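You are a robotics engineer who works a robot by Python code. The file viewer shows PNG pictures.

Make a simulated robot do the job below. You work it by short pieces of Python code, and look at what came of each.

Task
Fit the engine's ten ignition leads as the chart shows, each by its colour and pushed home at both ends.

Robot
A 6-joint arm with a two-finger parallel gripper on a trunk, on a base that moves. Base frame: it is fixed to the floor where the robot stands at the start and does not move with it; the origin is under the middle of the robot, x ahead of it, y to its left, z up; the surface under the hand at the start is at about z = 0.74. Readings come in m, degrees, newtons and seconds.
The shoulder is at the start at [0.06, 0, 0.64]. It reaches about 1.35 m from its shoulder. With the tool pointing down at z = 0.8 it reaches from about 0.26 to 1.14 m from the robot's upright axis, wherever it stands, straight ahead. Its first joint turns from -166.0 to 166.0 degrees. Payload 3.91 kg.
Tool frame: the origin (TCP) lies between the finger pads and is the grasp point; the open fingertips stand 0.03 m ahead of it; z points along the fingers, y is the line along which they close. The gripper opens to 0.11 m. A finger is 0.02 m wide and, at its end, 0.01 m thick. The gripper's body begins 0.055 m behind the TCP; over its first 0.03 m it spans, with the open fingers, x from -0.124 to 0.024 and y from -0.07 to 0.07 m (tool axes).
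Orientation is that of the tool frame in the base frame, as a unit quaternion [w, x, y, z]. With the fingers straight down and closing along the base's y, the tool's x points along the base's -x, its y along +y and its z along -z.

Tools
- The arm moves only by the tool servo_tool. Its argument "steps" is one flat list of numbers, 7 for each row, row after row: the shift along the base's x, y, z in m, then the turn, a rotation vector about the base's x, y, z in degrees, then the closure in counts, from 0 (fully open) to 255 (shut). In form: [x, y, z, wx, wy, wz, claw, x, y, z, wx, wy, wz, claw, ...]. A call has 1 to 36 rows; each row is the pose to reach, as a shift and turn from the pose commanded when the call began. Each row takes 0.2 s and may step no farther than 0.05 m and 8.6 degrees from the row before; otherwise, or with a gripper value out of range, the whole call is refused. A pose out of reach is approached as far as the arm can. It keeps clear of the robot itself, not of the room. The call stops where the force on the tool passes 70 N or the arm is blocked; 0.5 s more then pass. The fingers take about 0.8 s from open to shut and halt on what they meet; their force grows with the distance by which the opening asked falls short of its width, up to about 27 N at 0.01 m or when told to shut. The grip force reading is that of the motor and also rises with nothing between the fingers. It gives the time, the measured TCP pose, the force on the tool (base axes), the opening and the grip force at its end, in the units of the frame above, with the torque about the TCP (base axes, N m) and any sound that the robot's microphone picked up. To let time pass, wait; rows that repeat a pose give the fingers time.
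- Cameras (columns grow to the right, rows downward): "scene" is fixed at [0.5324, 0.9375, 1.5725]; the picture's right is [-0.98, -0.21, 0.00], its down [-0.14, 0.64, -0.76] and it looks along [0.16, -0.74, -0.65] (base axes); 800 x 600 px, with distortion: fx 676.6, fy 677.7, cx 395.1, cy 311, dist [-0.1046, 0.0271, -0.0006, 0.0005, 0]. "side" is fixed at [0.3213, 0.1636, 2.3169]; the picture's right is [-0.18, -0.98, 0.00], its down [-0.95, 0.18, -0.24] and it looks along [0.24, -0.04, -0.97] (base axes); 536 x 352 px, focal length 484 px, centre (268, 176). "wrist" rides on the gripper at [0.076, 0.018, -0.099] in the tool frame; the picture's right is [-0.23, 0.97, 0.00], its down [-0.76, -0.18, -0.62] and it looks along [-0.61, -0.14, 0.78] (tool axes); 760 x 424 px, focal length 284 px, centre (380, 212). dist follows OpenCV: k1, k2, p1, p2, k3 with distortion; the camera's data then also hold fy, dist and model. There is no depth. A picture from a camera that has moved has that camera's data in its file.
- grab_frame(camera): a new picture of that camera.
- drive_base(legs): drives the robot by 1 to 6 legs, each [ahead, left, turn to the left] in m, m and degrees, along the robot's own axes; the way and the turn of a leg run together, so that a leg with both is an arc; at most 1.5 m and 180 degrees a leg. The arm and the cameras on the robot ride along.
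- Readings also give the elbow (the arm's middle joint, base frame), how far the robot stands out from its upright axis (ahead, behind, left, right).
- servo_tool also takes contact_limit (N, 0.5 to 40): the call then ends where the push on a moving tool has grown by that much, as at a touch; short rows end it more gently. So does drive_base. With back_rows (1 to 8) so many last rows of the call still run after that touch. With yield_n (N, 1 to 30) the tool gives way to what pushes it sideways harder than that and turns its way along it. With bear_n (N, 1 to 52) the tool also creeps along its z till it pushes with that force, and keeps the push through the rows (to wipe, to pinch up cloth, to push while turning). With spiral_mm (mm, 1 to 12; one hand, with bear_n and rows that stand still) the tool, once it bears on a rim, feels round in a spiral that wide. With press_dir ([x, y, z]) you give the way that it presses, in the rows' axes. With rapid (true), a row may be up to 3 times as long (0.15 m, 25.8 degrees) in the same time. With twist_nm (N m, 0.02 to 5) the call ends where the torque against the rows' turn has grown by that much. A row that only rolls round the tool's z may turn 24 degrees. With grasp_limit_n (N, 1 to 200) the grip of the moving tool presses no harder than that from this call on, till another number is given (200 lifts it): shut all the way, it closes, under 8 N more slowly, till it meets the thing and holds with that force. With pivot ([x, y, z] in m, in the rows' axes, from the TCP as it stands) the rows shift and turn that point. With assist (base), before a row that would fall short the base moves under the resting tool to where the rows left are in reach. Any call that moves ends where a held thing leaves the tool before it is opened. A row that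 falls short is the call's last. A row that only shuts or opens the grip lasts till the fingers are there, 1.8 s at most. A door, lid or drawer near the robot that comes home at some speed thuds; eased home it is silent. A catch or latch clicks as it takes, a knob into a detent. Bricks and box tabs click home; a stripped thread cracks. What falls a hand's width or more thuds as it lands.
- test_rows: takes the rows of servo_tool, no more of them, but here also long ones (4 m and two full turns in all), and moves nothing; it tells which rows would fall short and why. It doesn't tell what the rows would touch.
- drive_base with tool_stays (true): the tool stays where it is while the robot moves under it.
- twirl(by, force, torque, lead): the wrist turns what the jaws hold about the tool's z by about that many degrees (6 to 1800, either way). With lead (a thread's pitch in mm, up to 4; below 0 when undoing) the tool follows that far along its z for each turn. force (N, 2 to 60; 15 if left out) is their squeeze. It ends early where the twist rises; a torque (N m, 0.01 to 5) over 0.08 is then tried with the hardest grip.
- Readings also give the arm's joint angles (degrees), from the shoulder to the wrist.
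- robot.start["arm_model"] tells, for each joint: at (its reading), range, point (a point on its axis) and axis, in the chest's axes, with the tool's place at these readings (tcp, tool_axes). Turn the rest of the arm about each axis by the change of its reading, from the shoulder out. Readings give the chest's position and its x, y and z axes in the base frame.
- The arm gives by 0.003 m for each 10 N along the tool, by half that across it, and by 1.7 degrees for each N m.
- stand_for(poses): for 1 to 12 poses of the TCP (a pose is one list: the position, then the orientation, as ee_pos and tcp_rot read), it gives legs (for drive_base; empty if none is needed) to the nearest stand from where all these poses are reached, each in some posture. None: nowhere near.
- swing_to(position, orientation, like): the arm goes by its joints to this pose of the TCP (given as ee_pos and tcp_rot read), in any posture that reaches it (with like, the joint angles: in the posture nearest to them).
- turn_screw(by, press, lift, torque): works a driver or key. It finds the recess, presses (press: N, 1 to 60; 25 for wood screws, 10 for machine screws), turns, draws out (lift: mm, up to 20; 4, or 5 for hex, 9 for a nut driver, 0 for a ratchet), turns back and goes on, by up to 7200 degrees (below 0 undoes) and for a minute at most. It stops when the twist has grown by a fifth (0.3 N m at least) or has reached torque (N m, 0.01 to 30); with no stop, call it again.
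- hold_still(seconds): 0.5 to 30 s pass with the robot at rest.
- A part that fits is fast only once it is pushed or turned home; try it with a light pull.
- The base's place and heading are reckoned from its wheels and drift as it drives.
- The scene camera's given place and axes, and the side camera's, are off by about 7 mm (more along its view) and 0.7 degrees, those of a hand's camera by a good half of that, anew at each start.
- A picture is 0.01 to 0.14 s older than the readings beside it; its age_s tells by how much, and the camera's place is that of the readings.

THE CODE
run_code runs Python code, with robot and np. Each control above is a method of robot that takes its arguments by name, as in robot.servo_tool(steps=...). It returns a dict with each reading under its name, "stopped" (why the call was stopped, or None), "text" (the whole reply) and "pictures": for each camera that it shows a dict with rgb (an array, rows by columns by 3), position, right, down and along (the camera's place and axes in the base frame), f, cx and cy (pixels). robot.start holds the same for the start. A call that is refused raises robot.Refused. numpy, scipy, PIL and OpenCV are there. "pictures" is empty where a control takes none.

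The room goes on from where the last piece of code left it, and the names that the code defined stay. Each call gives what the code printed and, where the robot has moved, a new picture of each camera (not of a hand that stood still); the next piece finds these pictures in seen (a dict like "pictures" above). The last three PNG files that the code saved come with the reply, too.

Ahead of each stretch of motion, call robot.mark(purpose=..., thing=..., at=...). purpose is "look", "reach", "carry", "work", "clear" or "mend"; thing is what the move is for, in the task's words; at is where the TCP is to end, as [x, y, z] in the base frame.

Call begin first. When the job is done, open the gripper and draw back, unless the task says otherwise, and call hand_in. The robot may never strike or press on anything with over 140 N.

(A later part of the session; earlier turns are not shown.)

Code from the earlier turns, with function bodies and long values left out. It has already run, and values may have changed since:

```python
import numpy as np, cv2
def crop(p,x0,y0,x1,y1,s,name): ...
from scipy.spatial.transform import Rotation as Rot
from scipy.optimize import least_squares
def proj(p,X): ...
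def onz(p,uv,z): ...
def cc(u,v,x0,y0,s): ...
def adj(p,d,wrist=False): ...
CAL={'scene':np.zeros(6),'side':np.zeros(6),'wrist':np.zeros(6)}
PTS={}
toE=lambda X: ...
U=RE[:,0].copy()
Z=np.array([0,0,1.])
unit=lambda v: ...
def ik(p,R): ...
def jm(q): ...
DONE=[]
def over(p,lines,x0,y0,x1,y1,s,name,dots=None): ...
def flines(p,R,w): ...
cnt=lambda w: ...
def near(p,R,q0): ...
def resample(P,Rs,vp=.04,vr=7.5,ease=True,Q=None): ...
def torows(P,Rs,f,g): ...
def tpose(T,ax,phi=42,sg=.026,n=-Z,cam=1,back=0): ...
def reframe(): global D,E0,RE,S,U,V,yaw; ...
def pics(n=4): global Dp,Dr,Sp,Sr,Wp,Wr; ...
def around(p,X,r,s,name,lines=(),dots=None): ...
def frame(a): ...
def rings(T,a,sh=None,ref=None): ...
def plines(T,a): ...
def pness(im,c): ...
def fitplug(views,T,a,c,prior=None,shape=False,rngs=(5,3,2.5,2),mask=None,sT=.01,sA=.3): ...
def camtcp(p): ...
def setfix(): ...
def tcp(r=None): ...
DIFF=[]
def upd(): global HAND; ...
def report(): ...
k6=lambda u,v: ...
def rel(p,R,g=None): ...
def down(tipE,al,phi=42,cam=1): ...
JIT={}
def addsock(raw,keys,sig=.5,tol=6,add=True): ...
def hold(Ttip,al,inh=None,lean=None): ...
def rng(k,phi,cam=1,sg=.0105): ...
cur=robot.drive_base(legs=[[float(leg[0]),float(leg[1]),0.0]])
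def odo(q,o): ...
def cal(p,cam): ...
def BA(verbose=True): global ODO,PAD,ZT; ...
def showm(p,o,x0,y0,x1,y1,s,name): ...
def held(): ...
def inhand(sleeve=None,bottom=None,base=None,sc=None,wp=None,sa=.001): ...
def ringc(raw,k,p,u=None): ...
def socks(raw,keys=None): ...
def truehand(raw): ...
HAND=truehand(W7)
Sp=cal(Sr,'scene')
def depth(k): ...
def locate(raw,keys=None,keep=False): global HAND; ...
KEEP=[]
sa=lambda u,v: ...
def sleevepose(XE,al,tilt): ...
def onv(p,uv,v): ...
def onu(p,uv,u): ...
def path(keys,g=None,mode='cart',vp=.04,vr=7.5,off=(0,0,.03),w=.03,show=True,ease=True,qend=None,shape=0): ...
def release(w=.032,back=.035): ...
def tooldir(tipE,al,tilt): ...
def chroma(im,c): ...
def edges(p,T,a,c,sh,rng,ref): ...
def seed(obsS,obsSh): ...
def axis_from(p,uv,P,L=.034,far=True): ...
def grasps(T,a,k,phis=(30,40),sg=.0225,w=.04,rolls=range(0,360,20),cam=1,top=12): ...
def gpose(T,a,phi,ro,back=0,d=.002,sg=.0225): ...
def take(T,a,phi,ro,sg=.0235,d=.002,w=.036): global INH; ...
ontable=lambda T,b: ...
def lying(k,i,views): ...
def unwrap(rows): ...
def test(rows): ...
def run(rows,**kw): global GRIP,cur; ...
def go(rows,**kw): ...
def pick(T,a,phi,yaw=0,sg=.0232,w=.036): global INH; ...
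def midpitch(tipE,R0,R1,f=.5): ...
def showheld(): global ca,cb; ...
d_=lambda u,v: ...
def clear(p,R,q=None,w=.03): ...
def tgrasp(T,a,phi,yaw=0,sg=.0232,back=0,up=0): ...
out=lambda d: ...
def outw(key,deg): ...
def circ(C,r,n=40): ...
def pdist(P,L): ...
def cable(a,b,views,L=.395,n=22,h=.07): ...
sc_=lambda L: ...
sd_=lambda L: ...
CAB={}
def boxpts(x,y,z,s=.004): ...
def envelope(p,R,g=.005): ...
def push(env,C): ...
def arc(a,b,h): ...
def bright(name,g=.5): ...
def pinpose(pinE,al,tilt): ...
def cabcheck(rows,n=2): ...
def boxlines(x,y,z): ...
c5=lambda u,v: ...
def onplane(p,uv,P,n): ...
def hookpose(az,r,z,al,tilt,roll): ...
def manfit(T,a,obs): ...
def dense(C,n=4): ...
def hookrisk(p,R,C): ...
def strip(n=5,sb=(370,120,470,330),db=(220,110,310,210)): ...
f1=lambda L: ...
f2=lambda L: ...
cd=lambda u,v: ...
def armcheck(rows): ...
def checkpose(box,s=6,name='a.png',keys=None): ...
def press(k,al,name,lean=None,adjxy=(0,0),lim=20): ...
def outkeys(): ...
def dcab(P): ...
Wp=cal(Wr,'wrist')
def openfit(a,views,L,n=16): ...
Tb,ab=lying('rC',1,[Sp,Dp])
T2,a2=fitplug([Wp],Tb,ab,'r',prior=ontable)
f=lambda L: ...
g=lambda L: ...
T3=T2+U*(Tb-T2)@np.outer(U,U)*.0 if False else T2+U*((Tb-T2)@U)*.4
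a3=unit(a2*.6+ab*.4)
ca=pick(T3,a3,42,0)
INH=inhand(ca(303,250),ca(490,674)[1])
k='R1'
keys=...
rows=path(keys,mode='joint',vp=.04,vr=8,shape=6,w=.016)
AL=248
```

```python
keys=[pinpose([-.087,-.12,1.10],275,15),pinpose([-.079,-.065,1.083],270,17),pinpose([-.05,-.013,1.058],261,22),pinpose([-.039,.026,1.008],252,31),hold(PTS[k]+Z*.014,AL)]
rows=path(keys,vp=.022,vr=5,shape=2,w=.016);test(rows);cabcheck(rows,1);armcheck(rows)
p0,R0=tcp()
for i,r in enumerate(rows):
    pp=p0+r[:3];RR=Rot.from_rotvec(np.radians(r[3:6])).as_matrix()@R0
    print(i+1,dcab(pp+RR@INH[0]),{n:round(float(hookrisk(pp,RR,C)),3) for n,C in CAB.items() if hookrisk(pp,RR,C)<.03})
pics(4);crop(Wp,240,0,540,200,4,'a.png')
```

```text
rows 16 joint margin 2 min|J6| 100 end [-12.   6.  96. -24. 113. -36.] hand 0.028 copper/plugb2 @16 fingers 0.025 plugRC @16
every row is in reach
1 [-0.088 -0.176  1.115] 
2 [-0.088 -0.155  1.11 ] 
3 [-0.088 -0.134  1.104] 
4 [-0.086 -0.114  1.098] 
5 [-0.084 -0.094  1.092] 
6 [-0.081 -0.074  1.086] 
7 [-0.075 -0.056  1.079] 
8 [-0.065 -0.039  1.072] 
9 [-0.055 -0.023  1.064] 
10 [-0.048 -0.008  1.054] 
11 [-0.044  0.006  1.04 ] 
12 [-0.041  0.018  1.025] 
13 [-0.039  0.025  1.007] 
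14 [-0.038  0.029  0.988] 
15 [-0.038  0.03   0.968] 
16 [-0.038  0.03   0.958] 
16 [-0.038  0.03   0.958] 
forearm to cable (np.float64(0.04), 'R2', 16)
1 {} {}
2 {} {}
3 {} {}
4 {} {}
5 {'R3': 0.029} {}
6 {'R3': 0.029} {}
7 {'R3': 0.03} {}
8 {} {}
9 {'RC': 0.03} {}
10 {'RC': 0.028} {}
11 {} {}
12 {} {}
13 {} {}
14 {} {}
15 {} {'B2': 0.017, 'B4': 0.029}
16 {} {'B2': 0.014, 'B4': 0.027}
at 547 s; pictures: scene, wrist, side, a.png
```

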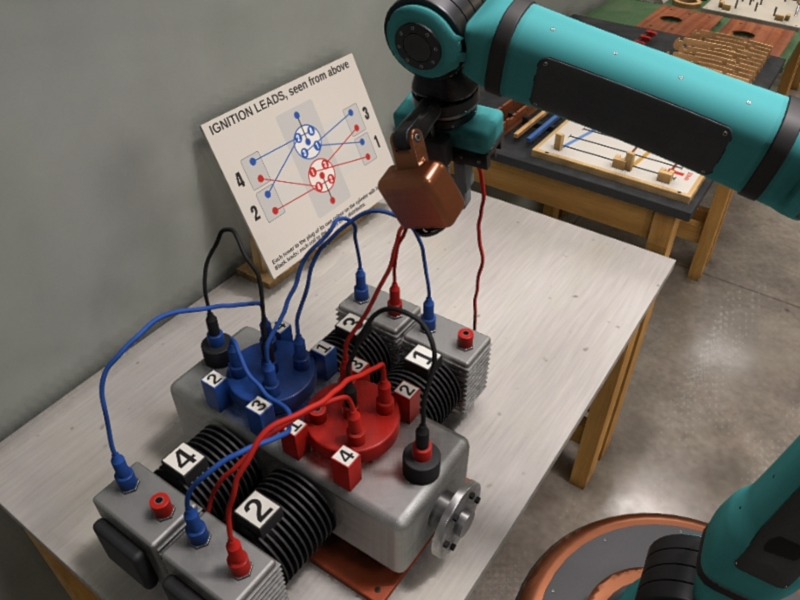

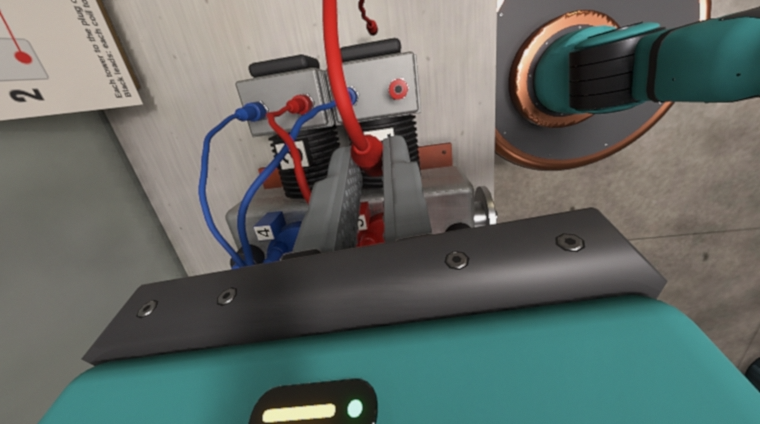

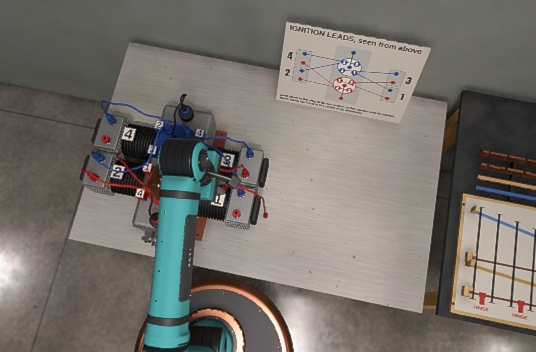

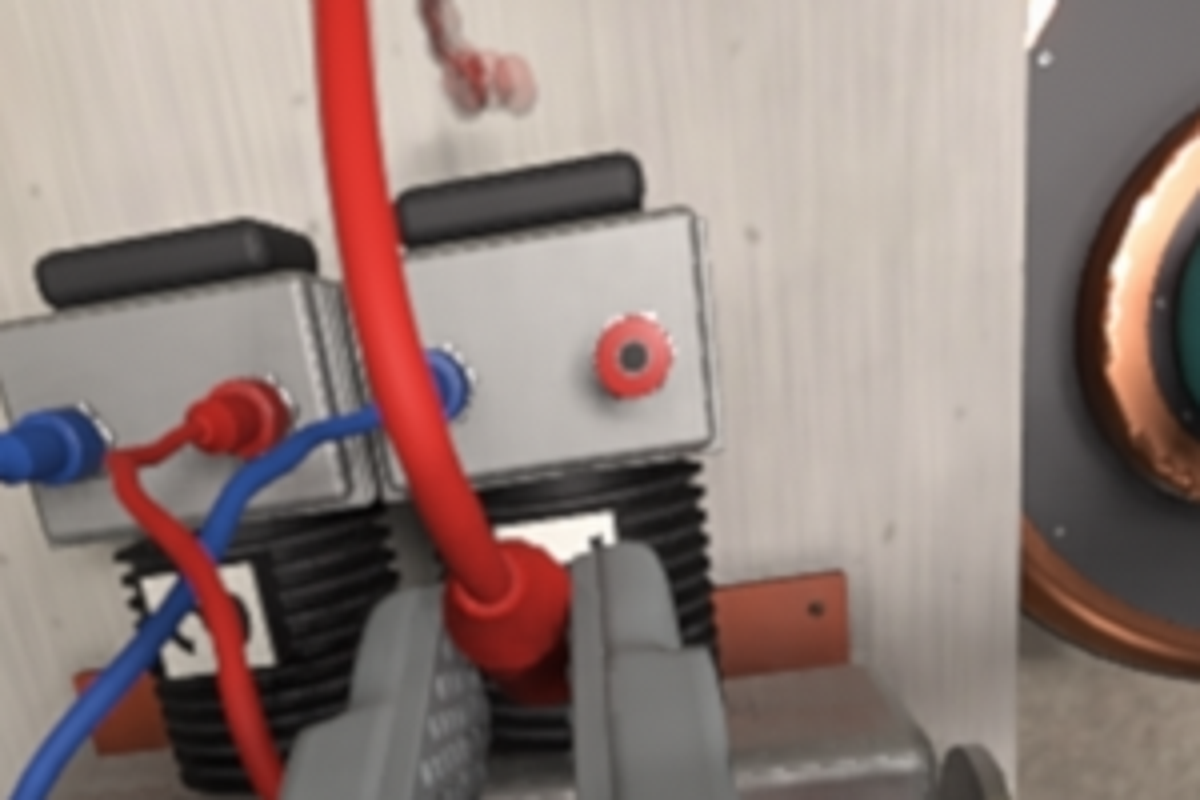

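```python
keys[0]=pinpose([-.087,-.12,1.10],271,15);keys[1]=pinpose([-.079,-.065,1.083],268,17)
rows=path(keys,vp=.022,vr=5,shape=2,w=.016);go(rows)
pics(3);o=locate(Wr);print(list(o));Wp=cal(Wr,'wrist');depth(k);showheld();checkpose((200,0,620,260),3,'c.png',keys=['R1','R2','R3','R4','RC','B3','B1','BC'])
```

```text
rows 16 joint margin 2 min|J6| 101 end [-12.   6.  96. -24. 113. -36.] hand 0.028 copper/plugb2 @16 fingers 0.025 plugRC @16
every row is in reach
t 550.3 tip(E) [-0.0391  0.0307  0.9811] F [0.4, -0.9, -1.1] T [0.02, -0.03, 0.02] w 0.014 gf 27.3 q [-11.6   5.7  95.8 -23.9 112.8 -36.4] stopped None []
   miss mm [-1.3  0.4 -0.3] deg [-0.1 -0.   0.1]
{}
[]
depth -13.8 mm, off [-1.2  0.3]
a.png crop 341 126 12
b.png crop 283 356 12
at 550 s; pictures: scene, wrist, side, a.png, b.png, c.png
```

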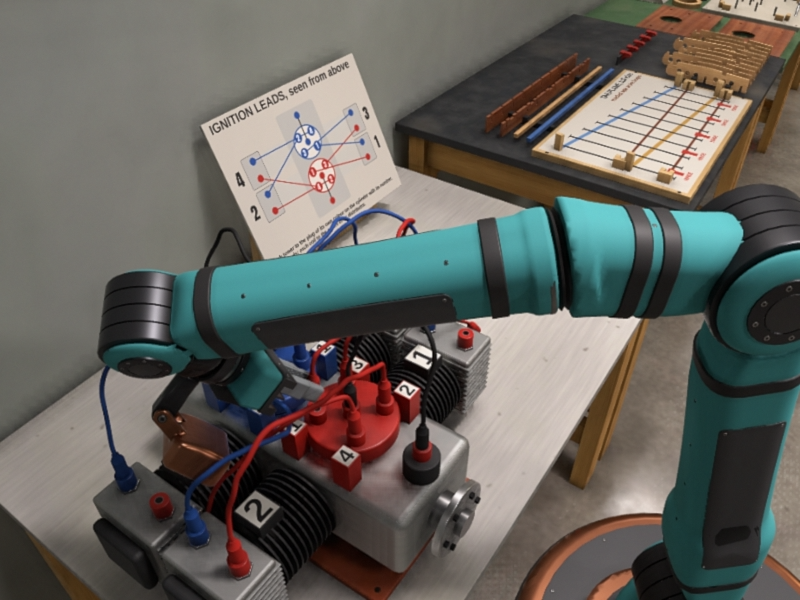

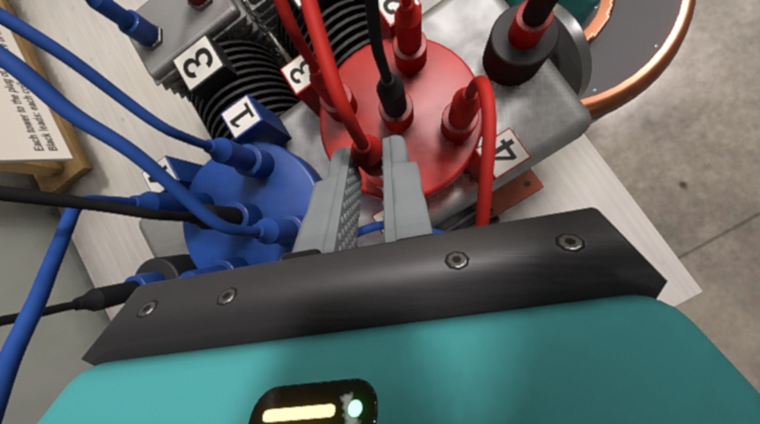

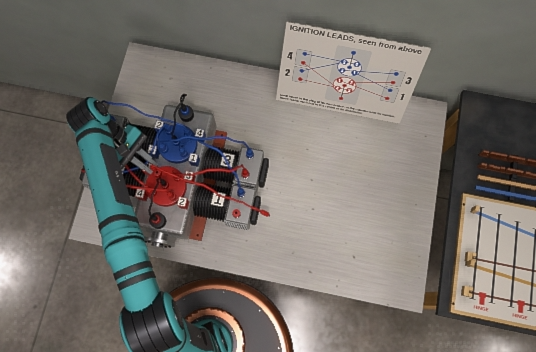

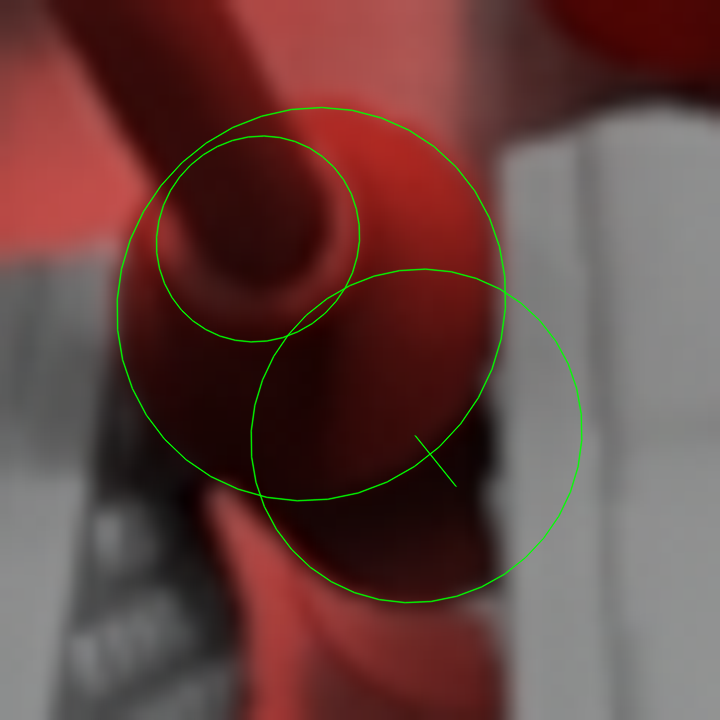

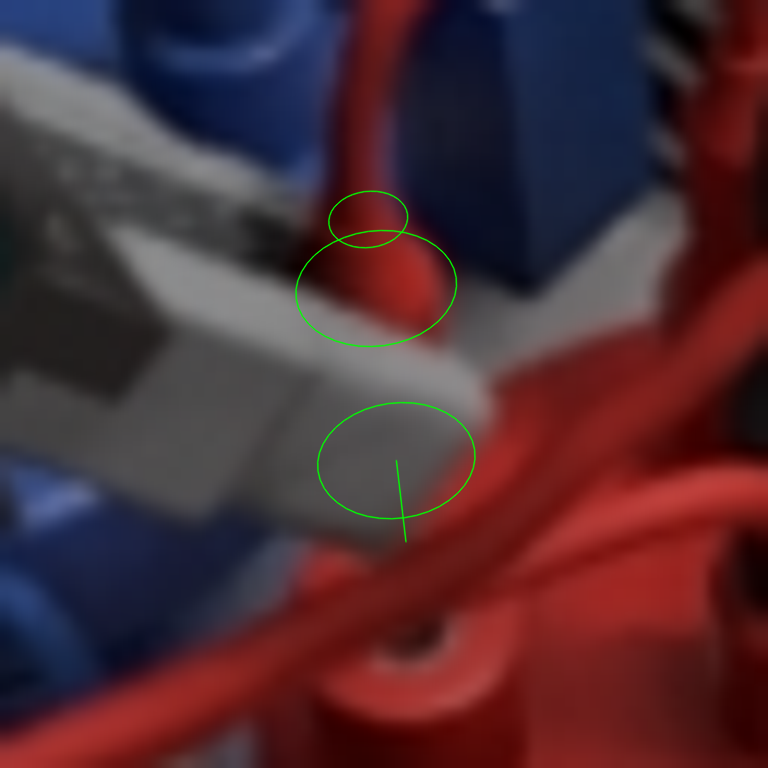

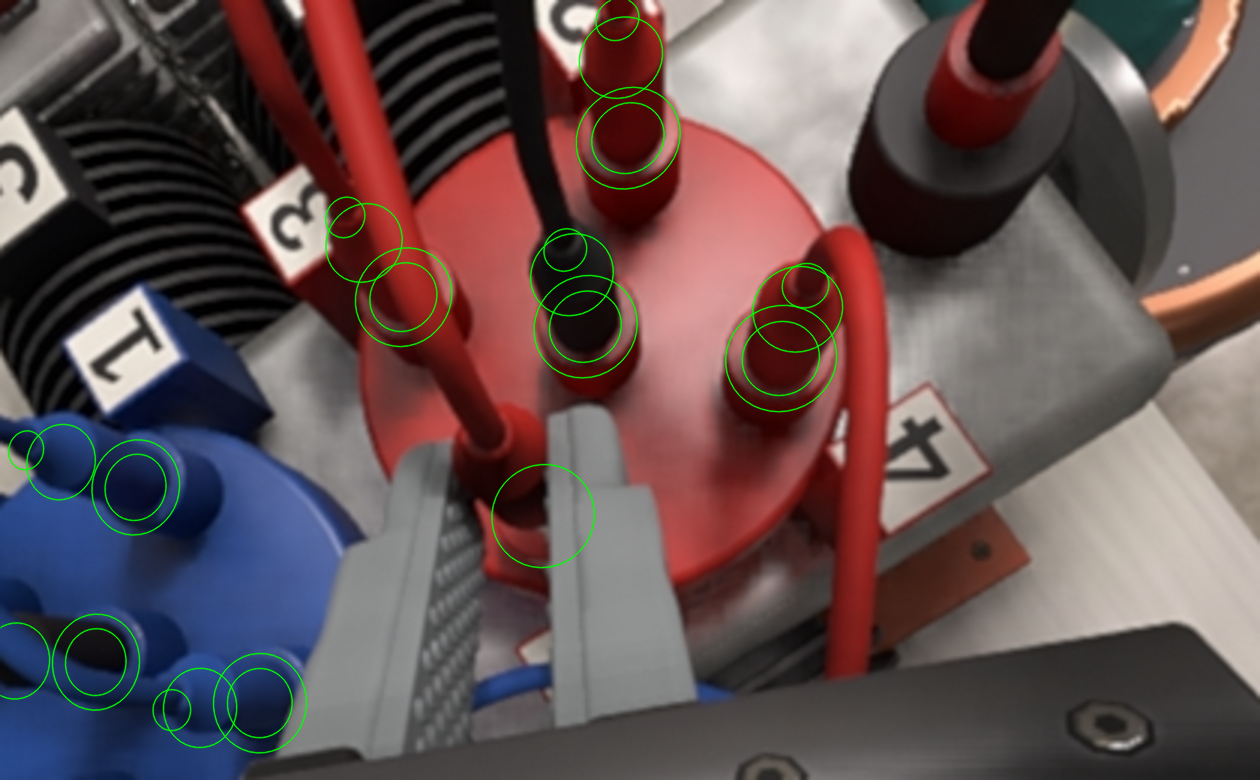

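```python
press(k,AL,"red lead's plug in tower 1")
pics(3);crop(Sp,60,250,460,590,3,'a.png');crop(Dp,70,90,310,260,5,'b.png')
```

```text
t 552.5 tip(E) [-0.0361  0.0309  0.9676] F [1.2, -0.5, 1.9] T [-0.02, 0.02, 0.02] w 0.014 gf 27.3 q [-11.7   6.2  96.9 -24.  111.7 -35.7] stopped stopped in row 8: the force on the tool changed by as much as was asked; the commanded pose now lies on the row's line, as far along as the tool got ["stopped in row 8: the force on the tool changed by as much as was asked; the commanded pose now lies on the row's line, as far along as the tool got"]
   miss mm [ 1.7 -0.3 18.1] deg [-0.6  0.2  0.1]
depth -0.3 mm, off [ 1.6 -0.7]
NOT HOME
at 552 s; pictures: scene, wrist, side, a.png, b.png
```

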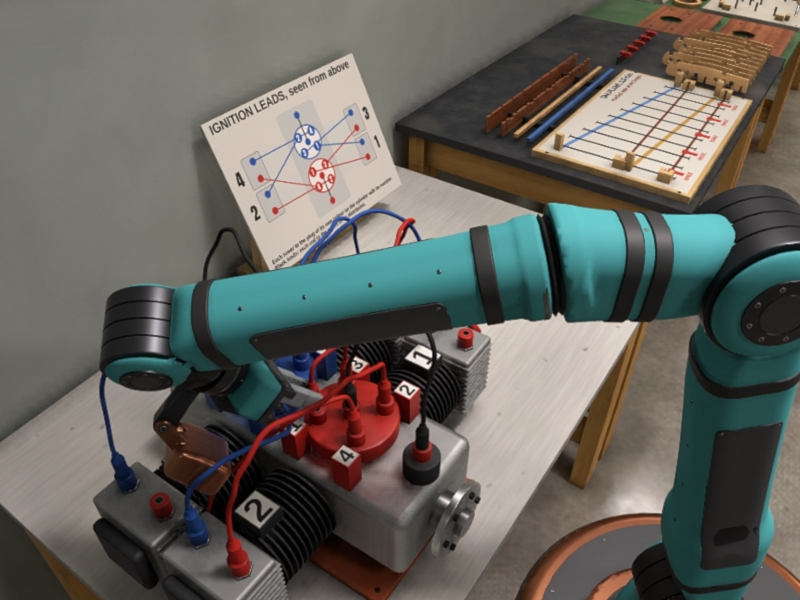

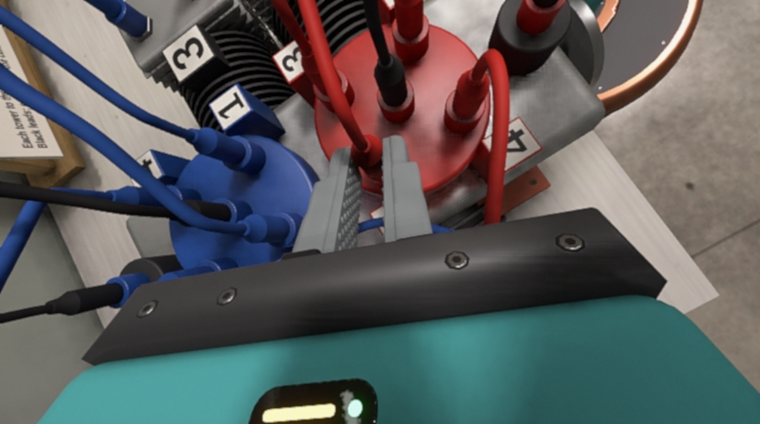

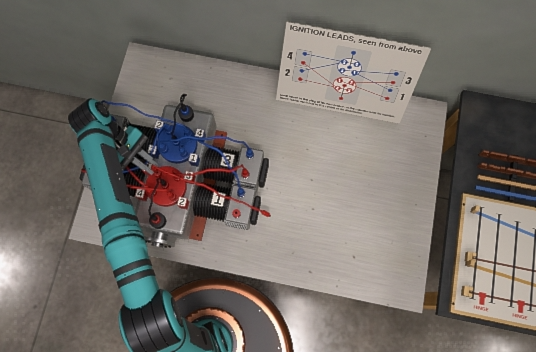

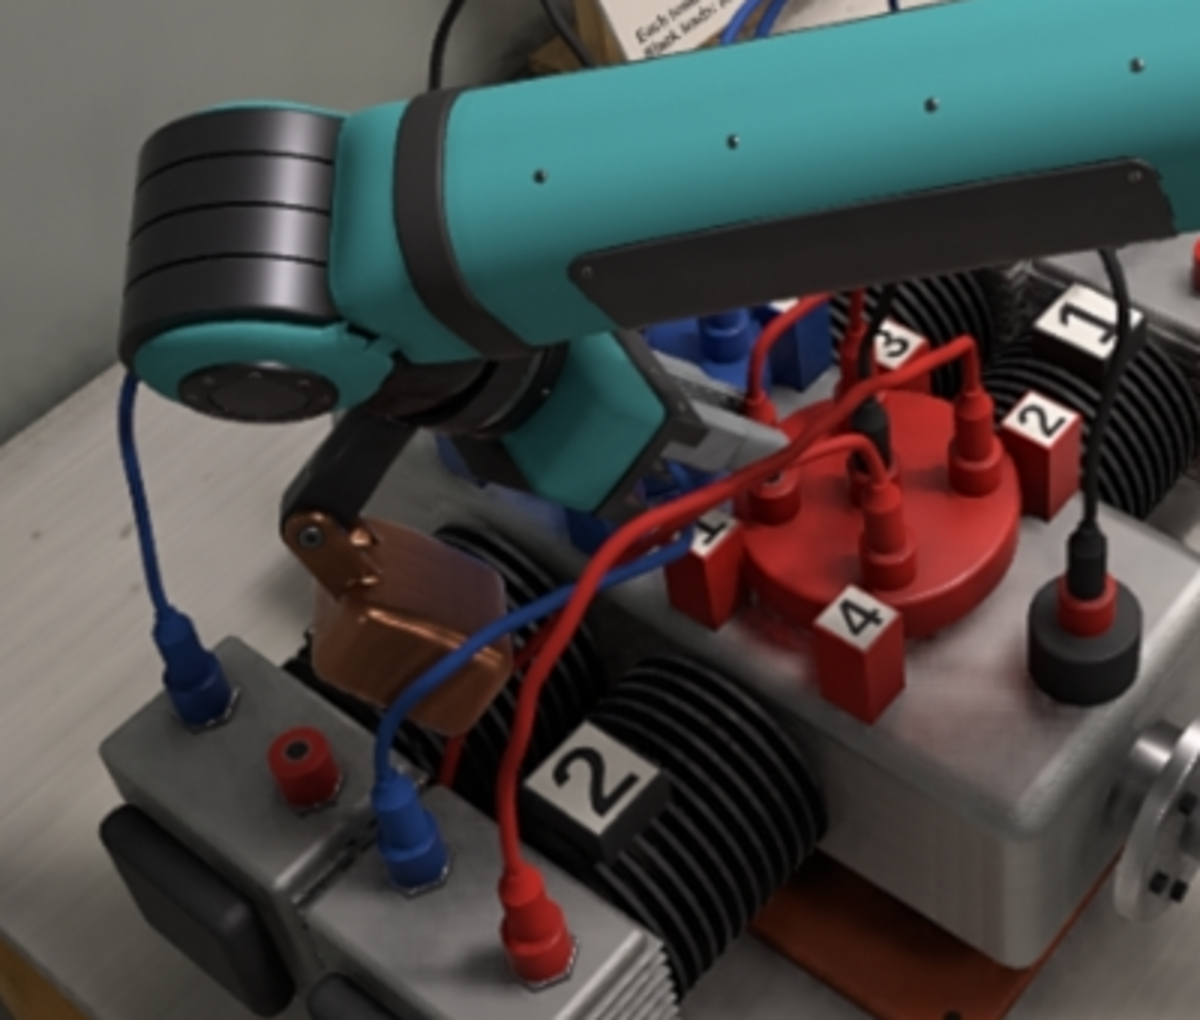

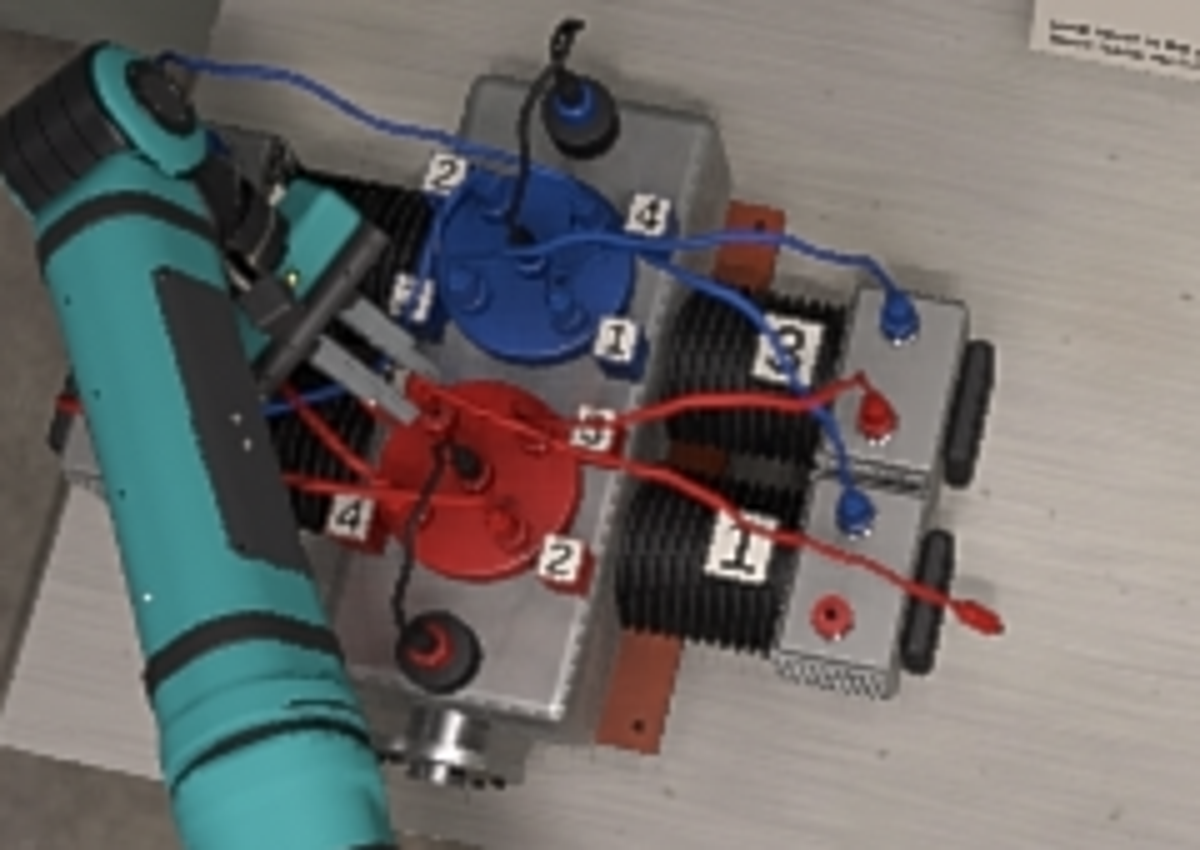

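```python
print(cur['text'])
showheld();checkpose((290,0,530,220),5,'c.png',keys=['R1','R2','R3','R4','RC'])
print(np.round(np.array(DIFF[-4:]),2))
```

```text
t: 552.5
ee_pos: [0.7616, 0.4257, 0.9905]
tcp_rot: [-0.331, -0.362, 0.86, -0.141]
ft_force: [1.2, -0.5, 1.9]
ft_torque: [-0.02, 0.02, 0.02]
gripper_width: 0.014
grip_force: 27.3
joint angles: [-11.7, 6.2, 0.0, 96.9, -24.0, 111.7, -35.7]
elbow: [0.3244, 0.4121, 1.2264]
joints allow a turn about the tool's z of: [170.0, -100.0]
robot x, y, heading: [0.1569, 0.3917, 0.2]
stands out: [0.765, 0.305, 0.305, 0.305]
chest position: [0.2168, 0.3903, 0.6396]
chest axes: [[1.0, 0.0023, -0.0033], [-0.0023, 1.0, -0.0004], [0.0033, 0.0004, 1.0]]
stopped in row 8: the force on the tool changed by as much as was asked; the commanded pose now lies on the row's line, as far along as the tool got
a.png crop 341 126 12
b.png crop 282 363 12
[[ 0.49 -0.42 -0.5   0.15  0.04  0.13]
 [ 1.67 -0.67 -0.46 -0.08  0.1  -0.11]
 [ 0.5   0.27 -1.54 -0.19  0.14  0.12]
 [ 1.35 -0.91 -0.69 -0.16  0.02  0.1 ]]
at 552 s; pictures: a.png, b.png, c.png
```

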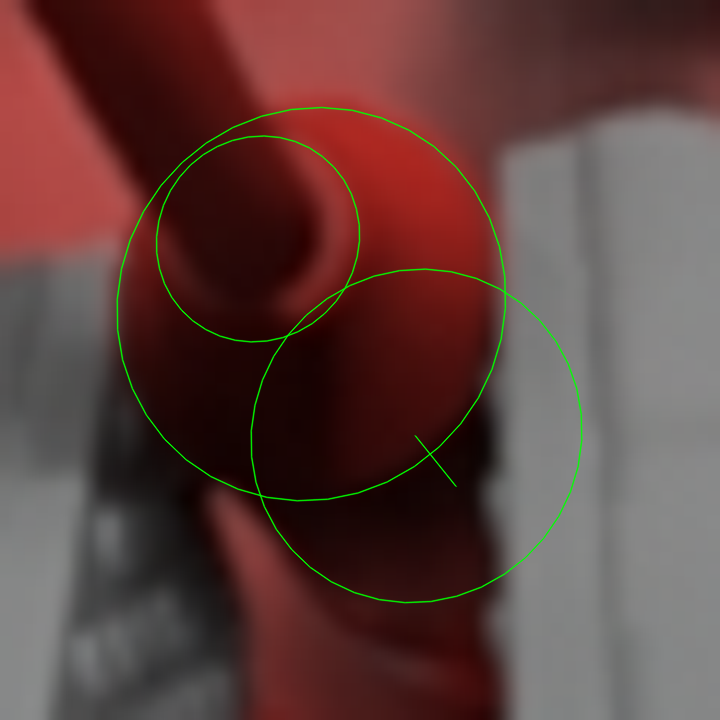

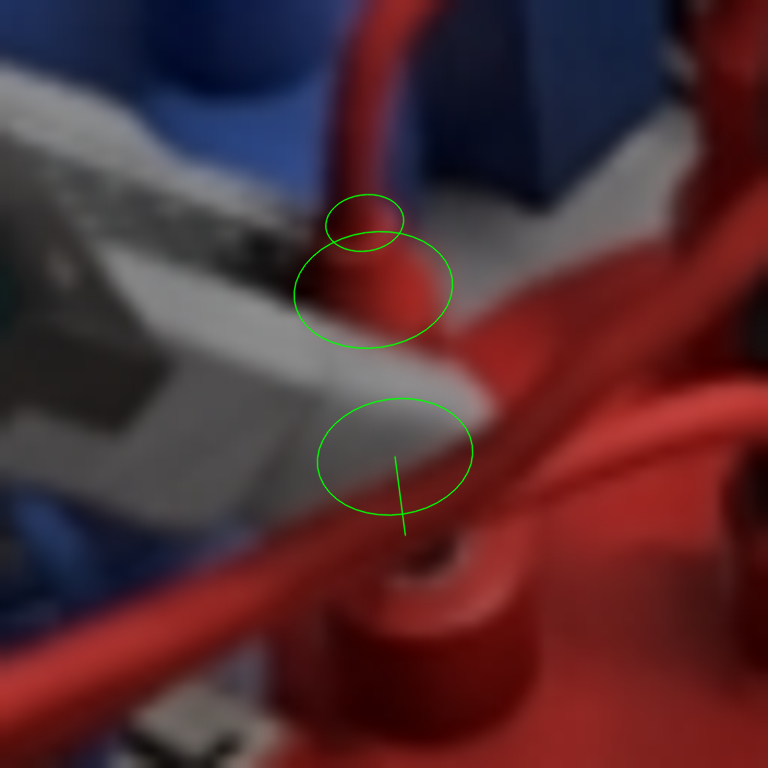

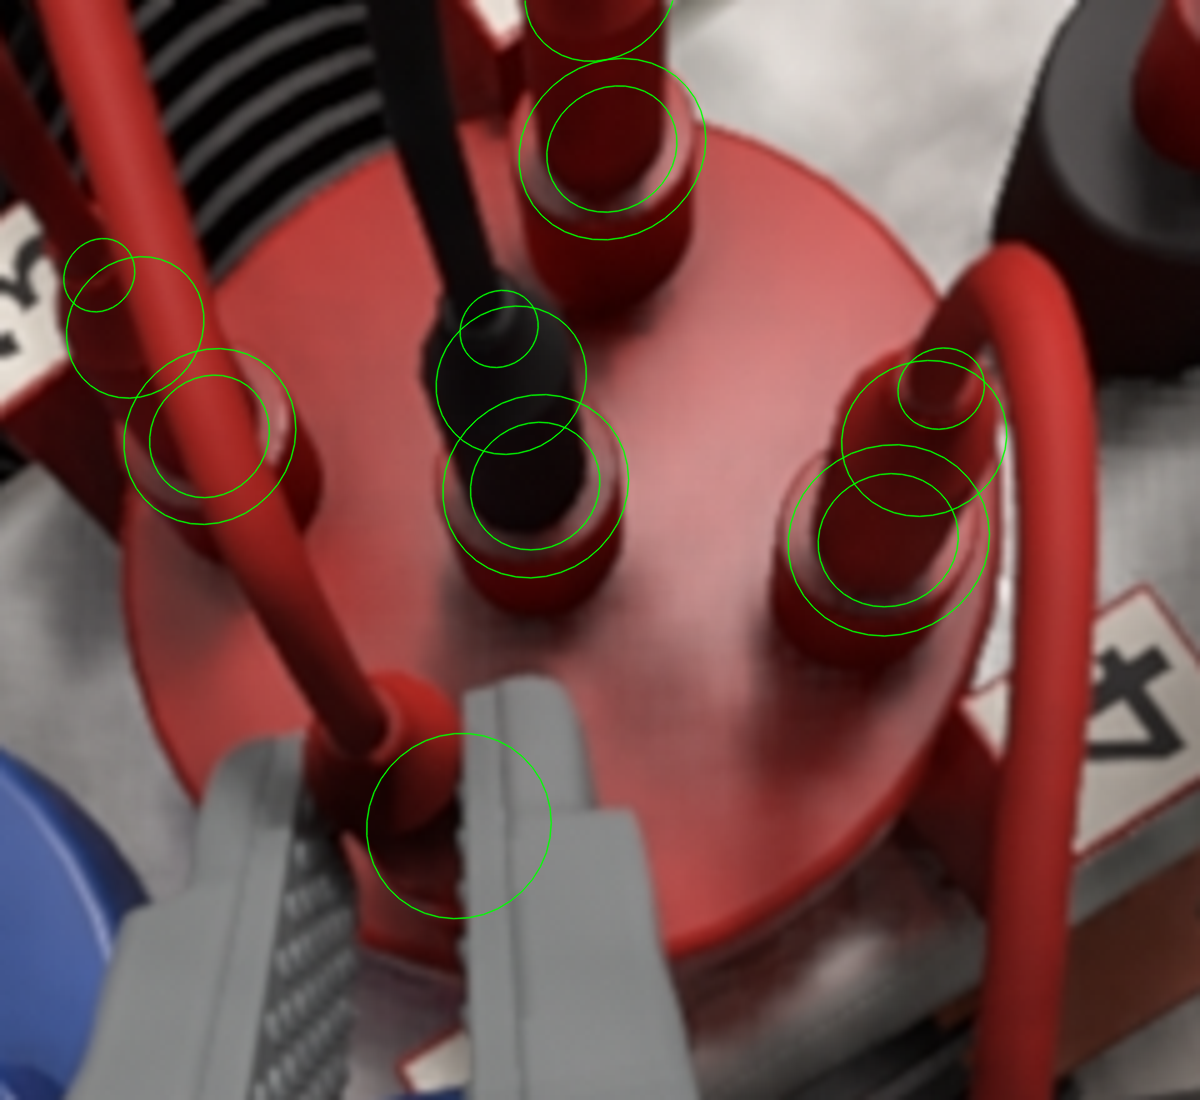

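```python
def locman(raw,obs):
    global HAND
    q0=adj(raw,CAL['wrist']);X=np.array([x for x,uv in obs]);uv=np.array([uv for x,uv in obs])
    s=least_squares(lambda d:np.r_[((proj(adj(q0,d),X)-uv)/.4).ravel(),d/np.r_[[.0009]*3,[np.radians(.15)]*3]],np.zeros(6),x_scale=.001,loss='soft_l1')
    JIT[id(raw)]=s.x;KEEP.append(raw);HAND=truehand(raw);print('pose fix mm',np.round((HAND[0]-camtcp(raw)[0])*1000,1),'res px %.2f'%(np.abs(s.fun[:-6]).max()*.4))
locman(Wr,[(PTS[n],proj(Wp,PTS[n])[0]+np.array(d)/5) for n,d in (('RC',(-8,-14)),('R4',(-8,-14)),('R2',(-8,-14)),('R3',(-7,-13)))])
Wp=cal(Wr,'wrist');depth(k);checkpose((290,0,530,220),5,'c.png',keys=['R1','R2','R3','R4','RC'])
```

```text
pose fix mm [ 0.8  1.6 -0.2] res px 0.12
depth -0.0 mm, off [2.4 0.9]
at 552 s; pictures: c.png
```

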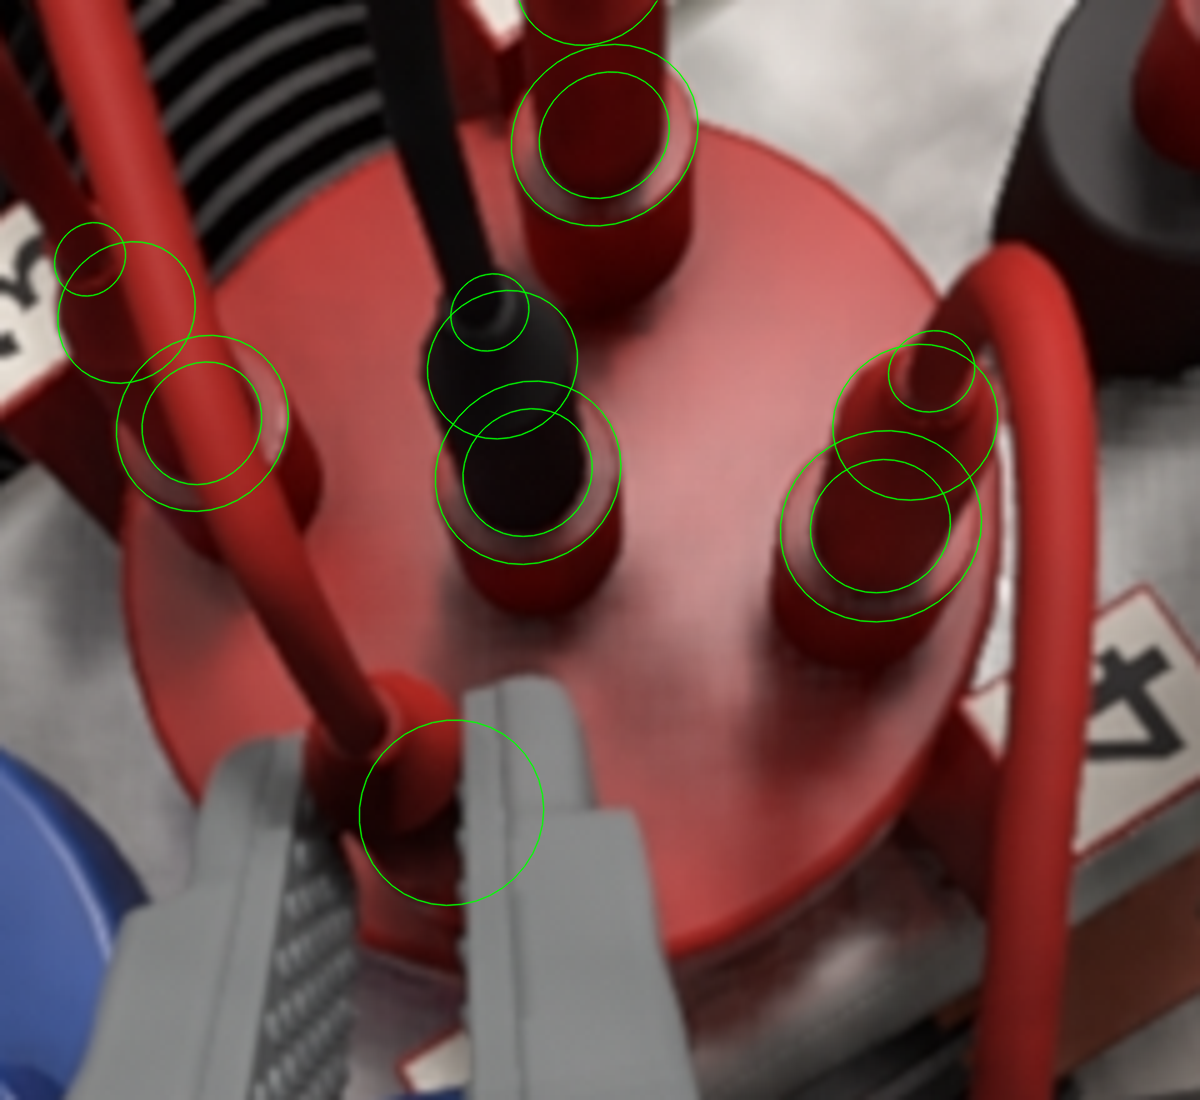

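```python
pin,Rin=hold(PTS[k],AL)
robot.mark(purpose='work',thing="press the red lead's plug in tower 1 home",at=[float(x) for x in pin-Z*.012])
p,R=tcp();pin=p+(PTS[k]-held()[0])
hs=[.003,.002,-.001,-.004,-.007,-.010,-.013,-.0155,-.018]
r=run([rel(pin+Z*h,R) for h in hs],contact_limit=20);ok='snap' in r['text'];depth(k)
def pullcheck(k,r):
    f=r['ft_force'][2];up=max(f,0)/2700+.0018
    r=run([[0,0,up*.6,0,0,0,255],[0,0,up,0,0,0,255],[0,0,up,0,0,0,255]]);depth(k)
    if -2.5<r['ft_force'][2] and 'pop' not in r['text']:
        r=run([[0,0,.0013,0,0,0,255]]*2);depth(k)
    ok=r['ft_force'][2]<-2 and 'pop' not in r['text'];print('HOME' if ok else 'NOT HOME')
    if ok: DONE.append(k)
    return ok
if ok: pullcheck(k,r)
pics(3);crop(Sp,60,250,460,590,3,'a.png');crop(Dp,70,90,310,260,5,'b.png')
```

```text
t 555.1 tip(E) [-0.0384  0.0287  0.9564] F [-0.3, -1.3, 1.8] T [-0.05, 0.06, 0.03] w 0.014 gf 27.0 q [-11.7   6.1  98.3 -23.9 110.5 -35.3] stopped stopped in row 9: the force on the tool changed by as much as was asked; the commanded pose now lies on the row's line, as far along as the tool got ['heard: snap', "stopped in row 9: the force on the tool changed by as much as was asked; the commanded pose now lies on the row's line, as far along as the tool got"]
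   miss mm [-1.5 -1.8  7. ] deg [-0.2  0.1  0.1]
depth 10.9 mm, off [-1.5 -2. ]
t 555.9 tip(E) [-0.0373  0.0305  0.9558] F [0.0, -0.5, -6.2] T [0.06, -0.05, 0.0] w 0.014 gf 26.9 q [-11.6   6.   98.4 -23.8 110.3 -35.2] stopped None []
   miss mm [ 1.7  1.1 -2.9] deg [ 0.3 -0.2 -0.2]
depth 11.5 mm, off [ 0.3 -0.6]
HOME
at 556 s; pictures: scene, wrist, side, a.png, b.png
```

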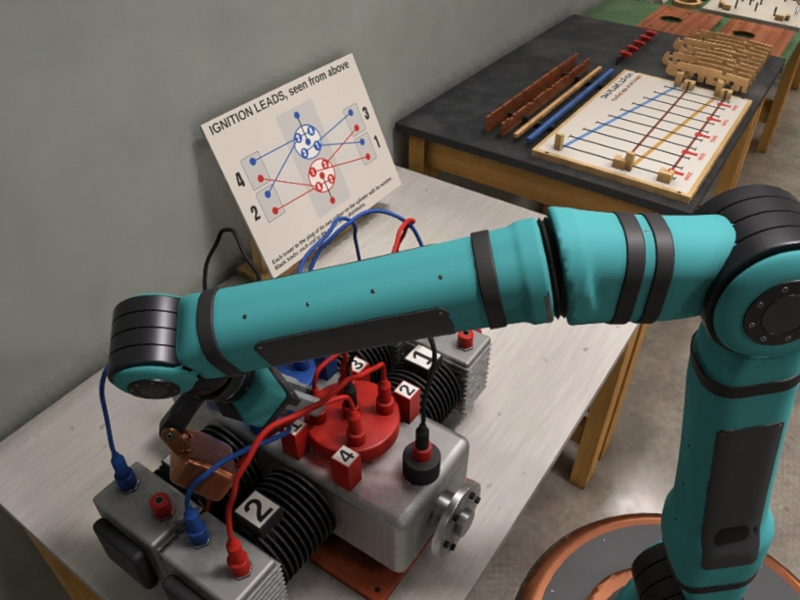

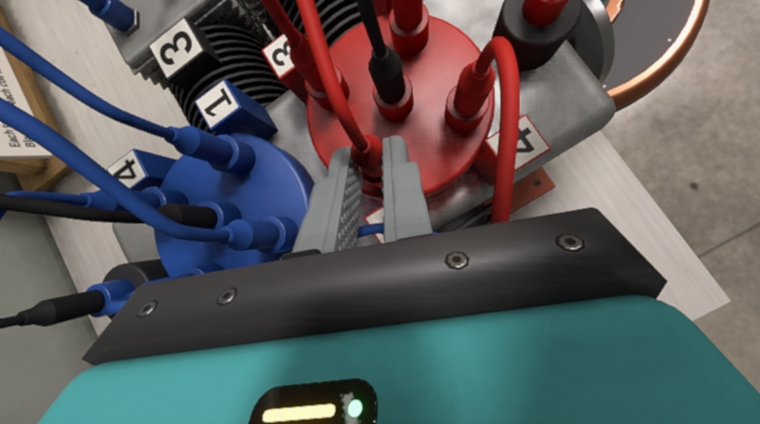

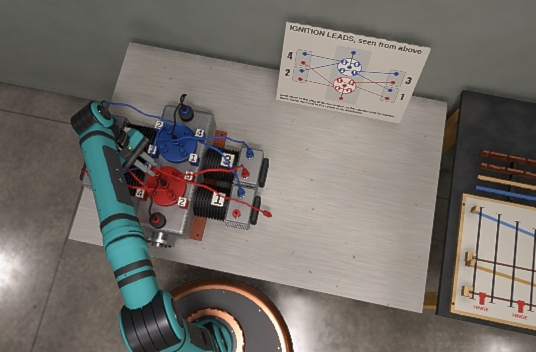

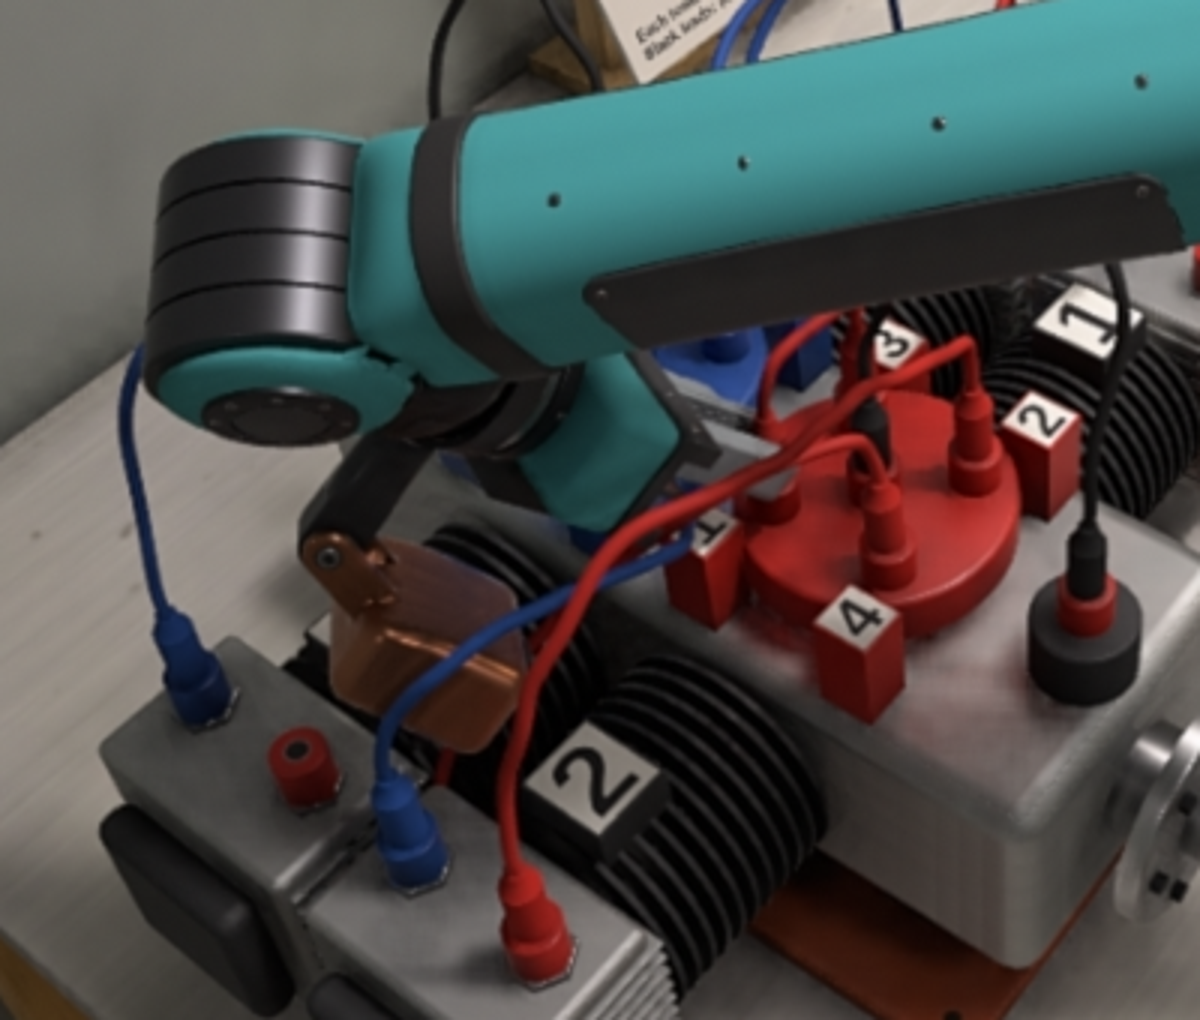

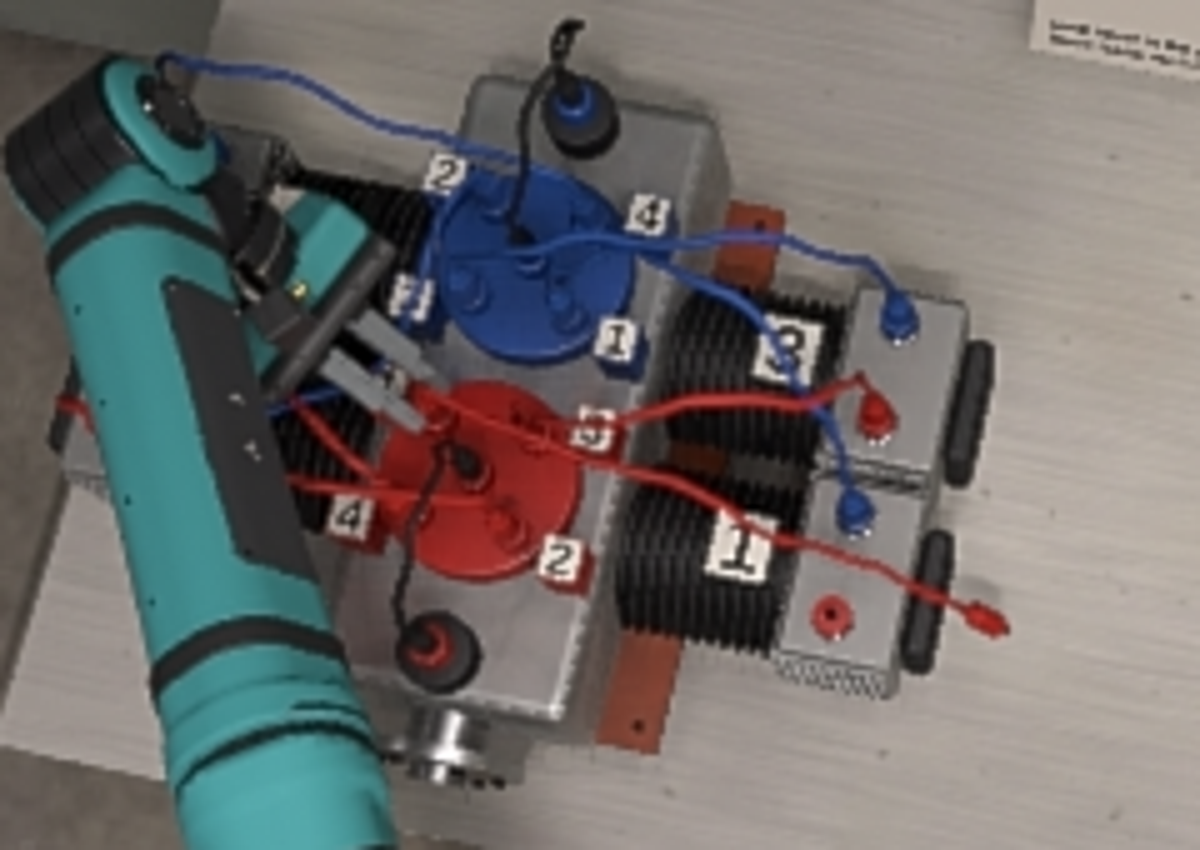

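```python
D1=Dp
for z in (.82,.85,.88): print(toE(onz(Dp,cc(986,618,70,90,5),z)))
keys=[tooldir([-.031,.046,.99],247,35),tooldir([-.028,.048,1.06],247,18),tooldir([-.035,.02,1.14],240,3),tooldir([-.07,-.16,1.15],198,0),tooldir([-.082,-.34,1.09],165,0),tooldir([-.082,-.385,.945],150,0)]
rows=path(keys,g=cnt(.028),mode='joint',vp=.04);cabcheck(rows[:14],1);armcheck(rows)
p0,R0=tcp()
for i,r in enumerate(rows[:8]):
    pp=p0+r[:3];RR=Rot.from_rotvec(np.radians(r[3:6])).as_matrix()@R0
    print(i+1,{n:round(float(hookrisk(pp,RR,C)),3) for n,C in CAB.items() if hookrisk(pp,RR,C)<.03})
```

```text
[-0.0711 -0.3081  0.82  ]
[-0.0764 -0.3091  0.85  ]
[-0.0817 -0.3101  0.88  ]
rows 22 joint margin 5 min|J6| 80 end [ 46. -11. 111.   0.  80.   6.] hand 0.019 copper/plugb2 @1 fingers 0.007 plugR1 @1
1 [-0.034  0.04   0.949] 
2 [-0.029  0.05   0.983] 
3 [-0.026  0.053  1.011] 
4 [-0.025  0.056  1.043] 
5 [-0.025  0.051  1.08 ] 
6 [-0.027  0.038  1.115] 
7 [-0.031  0.012  1.125] 
8 [-0.036 -0.018  1.128] 
9 [-0.041 -0.049  1.13 ] 
10 [-0.046 -0.081  1.131] 
11 [-0.051 -0.115  1.132] 
12 [-0.056 -0.151  1.132] 
13 [-0.059 -0.19   1.129] 
14 [-0.062 -0.23   1.121] 
14 [-0.062 -0.23   1.121] 
forearm to cable (np.float64(0.04), 'R2', 1)
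1 {'B2': 0.016, 'B4': 0.022}
2 {'B4': 0.019}
3 {'B4': 0.024}
4 {}
5 {}
6 {}
7 {}
8 {}
at 556 s; pictures: none, as the robot has not moved
```

```python
release(w=.028)
robot.mark(purpose='reach',thing='the free plug of the red lead of tower 1',at=[float(x) for x in keys[-1][0]])
rows=path(keys,g=lambda f:cnt(.028+.008*np.clip(f*3-1,0,1)),mode='joint',vp=.04)
go(rows);pics(3)
crop(Sp,60,190,520,590,3,'a.png');crop(Dp,70,90,310,260,5,'b.png');crop(Wp,300,0,600,160,5,'c.png')
```

```text
t 556.8 tip(E) [-0.0375  0.0294  0.9553] F [-0.2, -0.5, 0.9] T [0.0, -0.04, 0.01] w 0.0285 gf 0.1 q [-11.5   6.   98.3 -23.4 110.3 -35.5] stopped None []
   miss mm [-0.6 -1.1  1.5] deg [0.5 0.1 0.1]
rows 22 joint margin 5 min|J6| 80 end [ 46. -11. 111.   0.  80.   6.] hand 0.019 copper/plugb2 @1 fingers 0.007 plugR1 @1
every row is in reach
t 561.7 tip(E) [-0.0827 -0.387   0.945 ] F [-1.0, -0.2, -0.2] T [-0.02, 0.0, 0.04] w 0.0355 gf 0.2 q [ 46.6 -10.9 110.9  -0.2  80.1   5.9] stopped None []
   miss mm [-1.3 -1.7 -0. ] deg [ 0.1  0.2 -0.1]
at 562 s; pictures: scene, wrist, side, a.png, b.png, c.png
```

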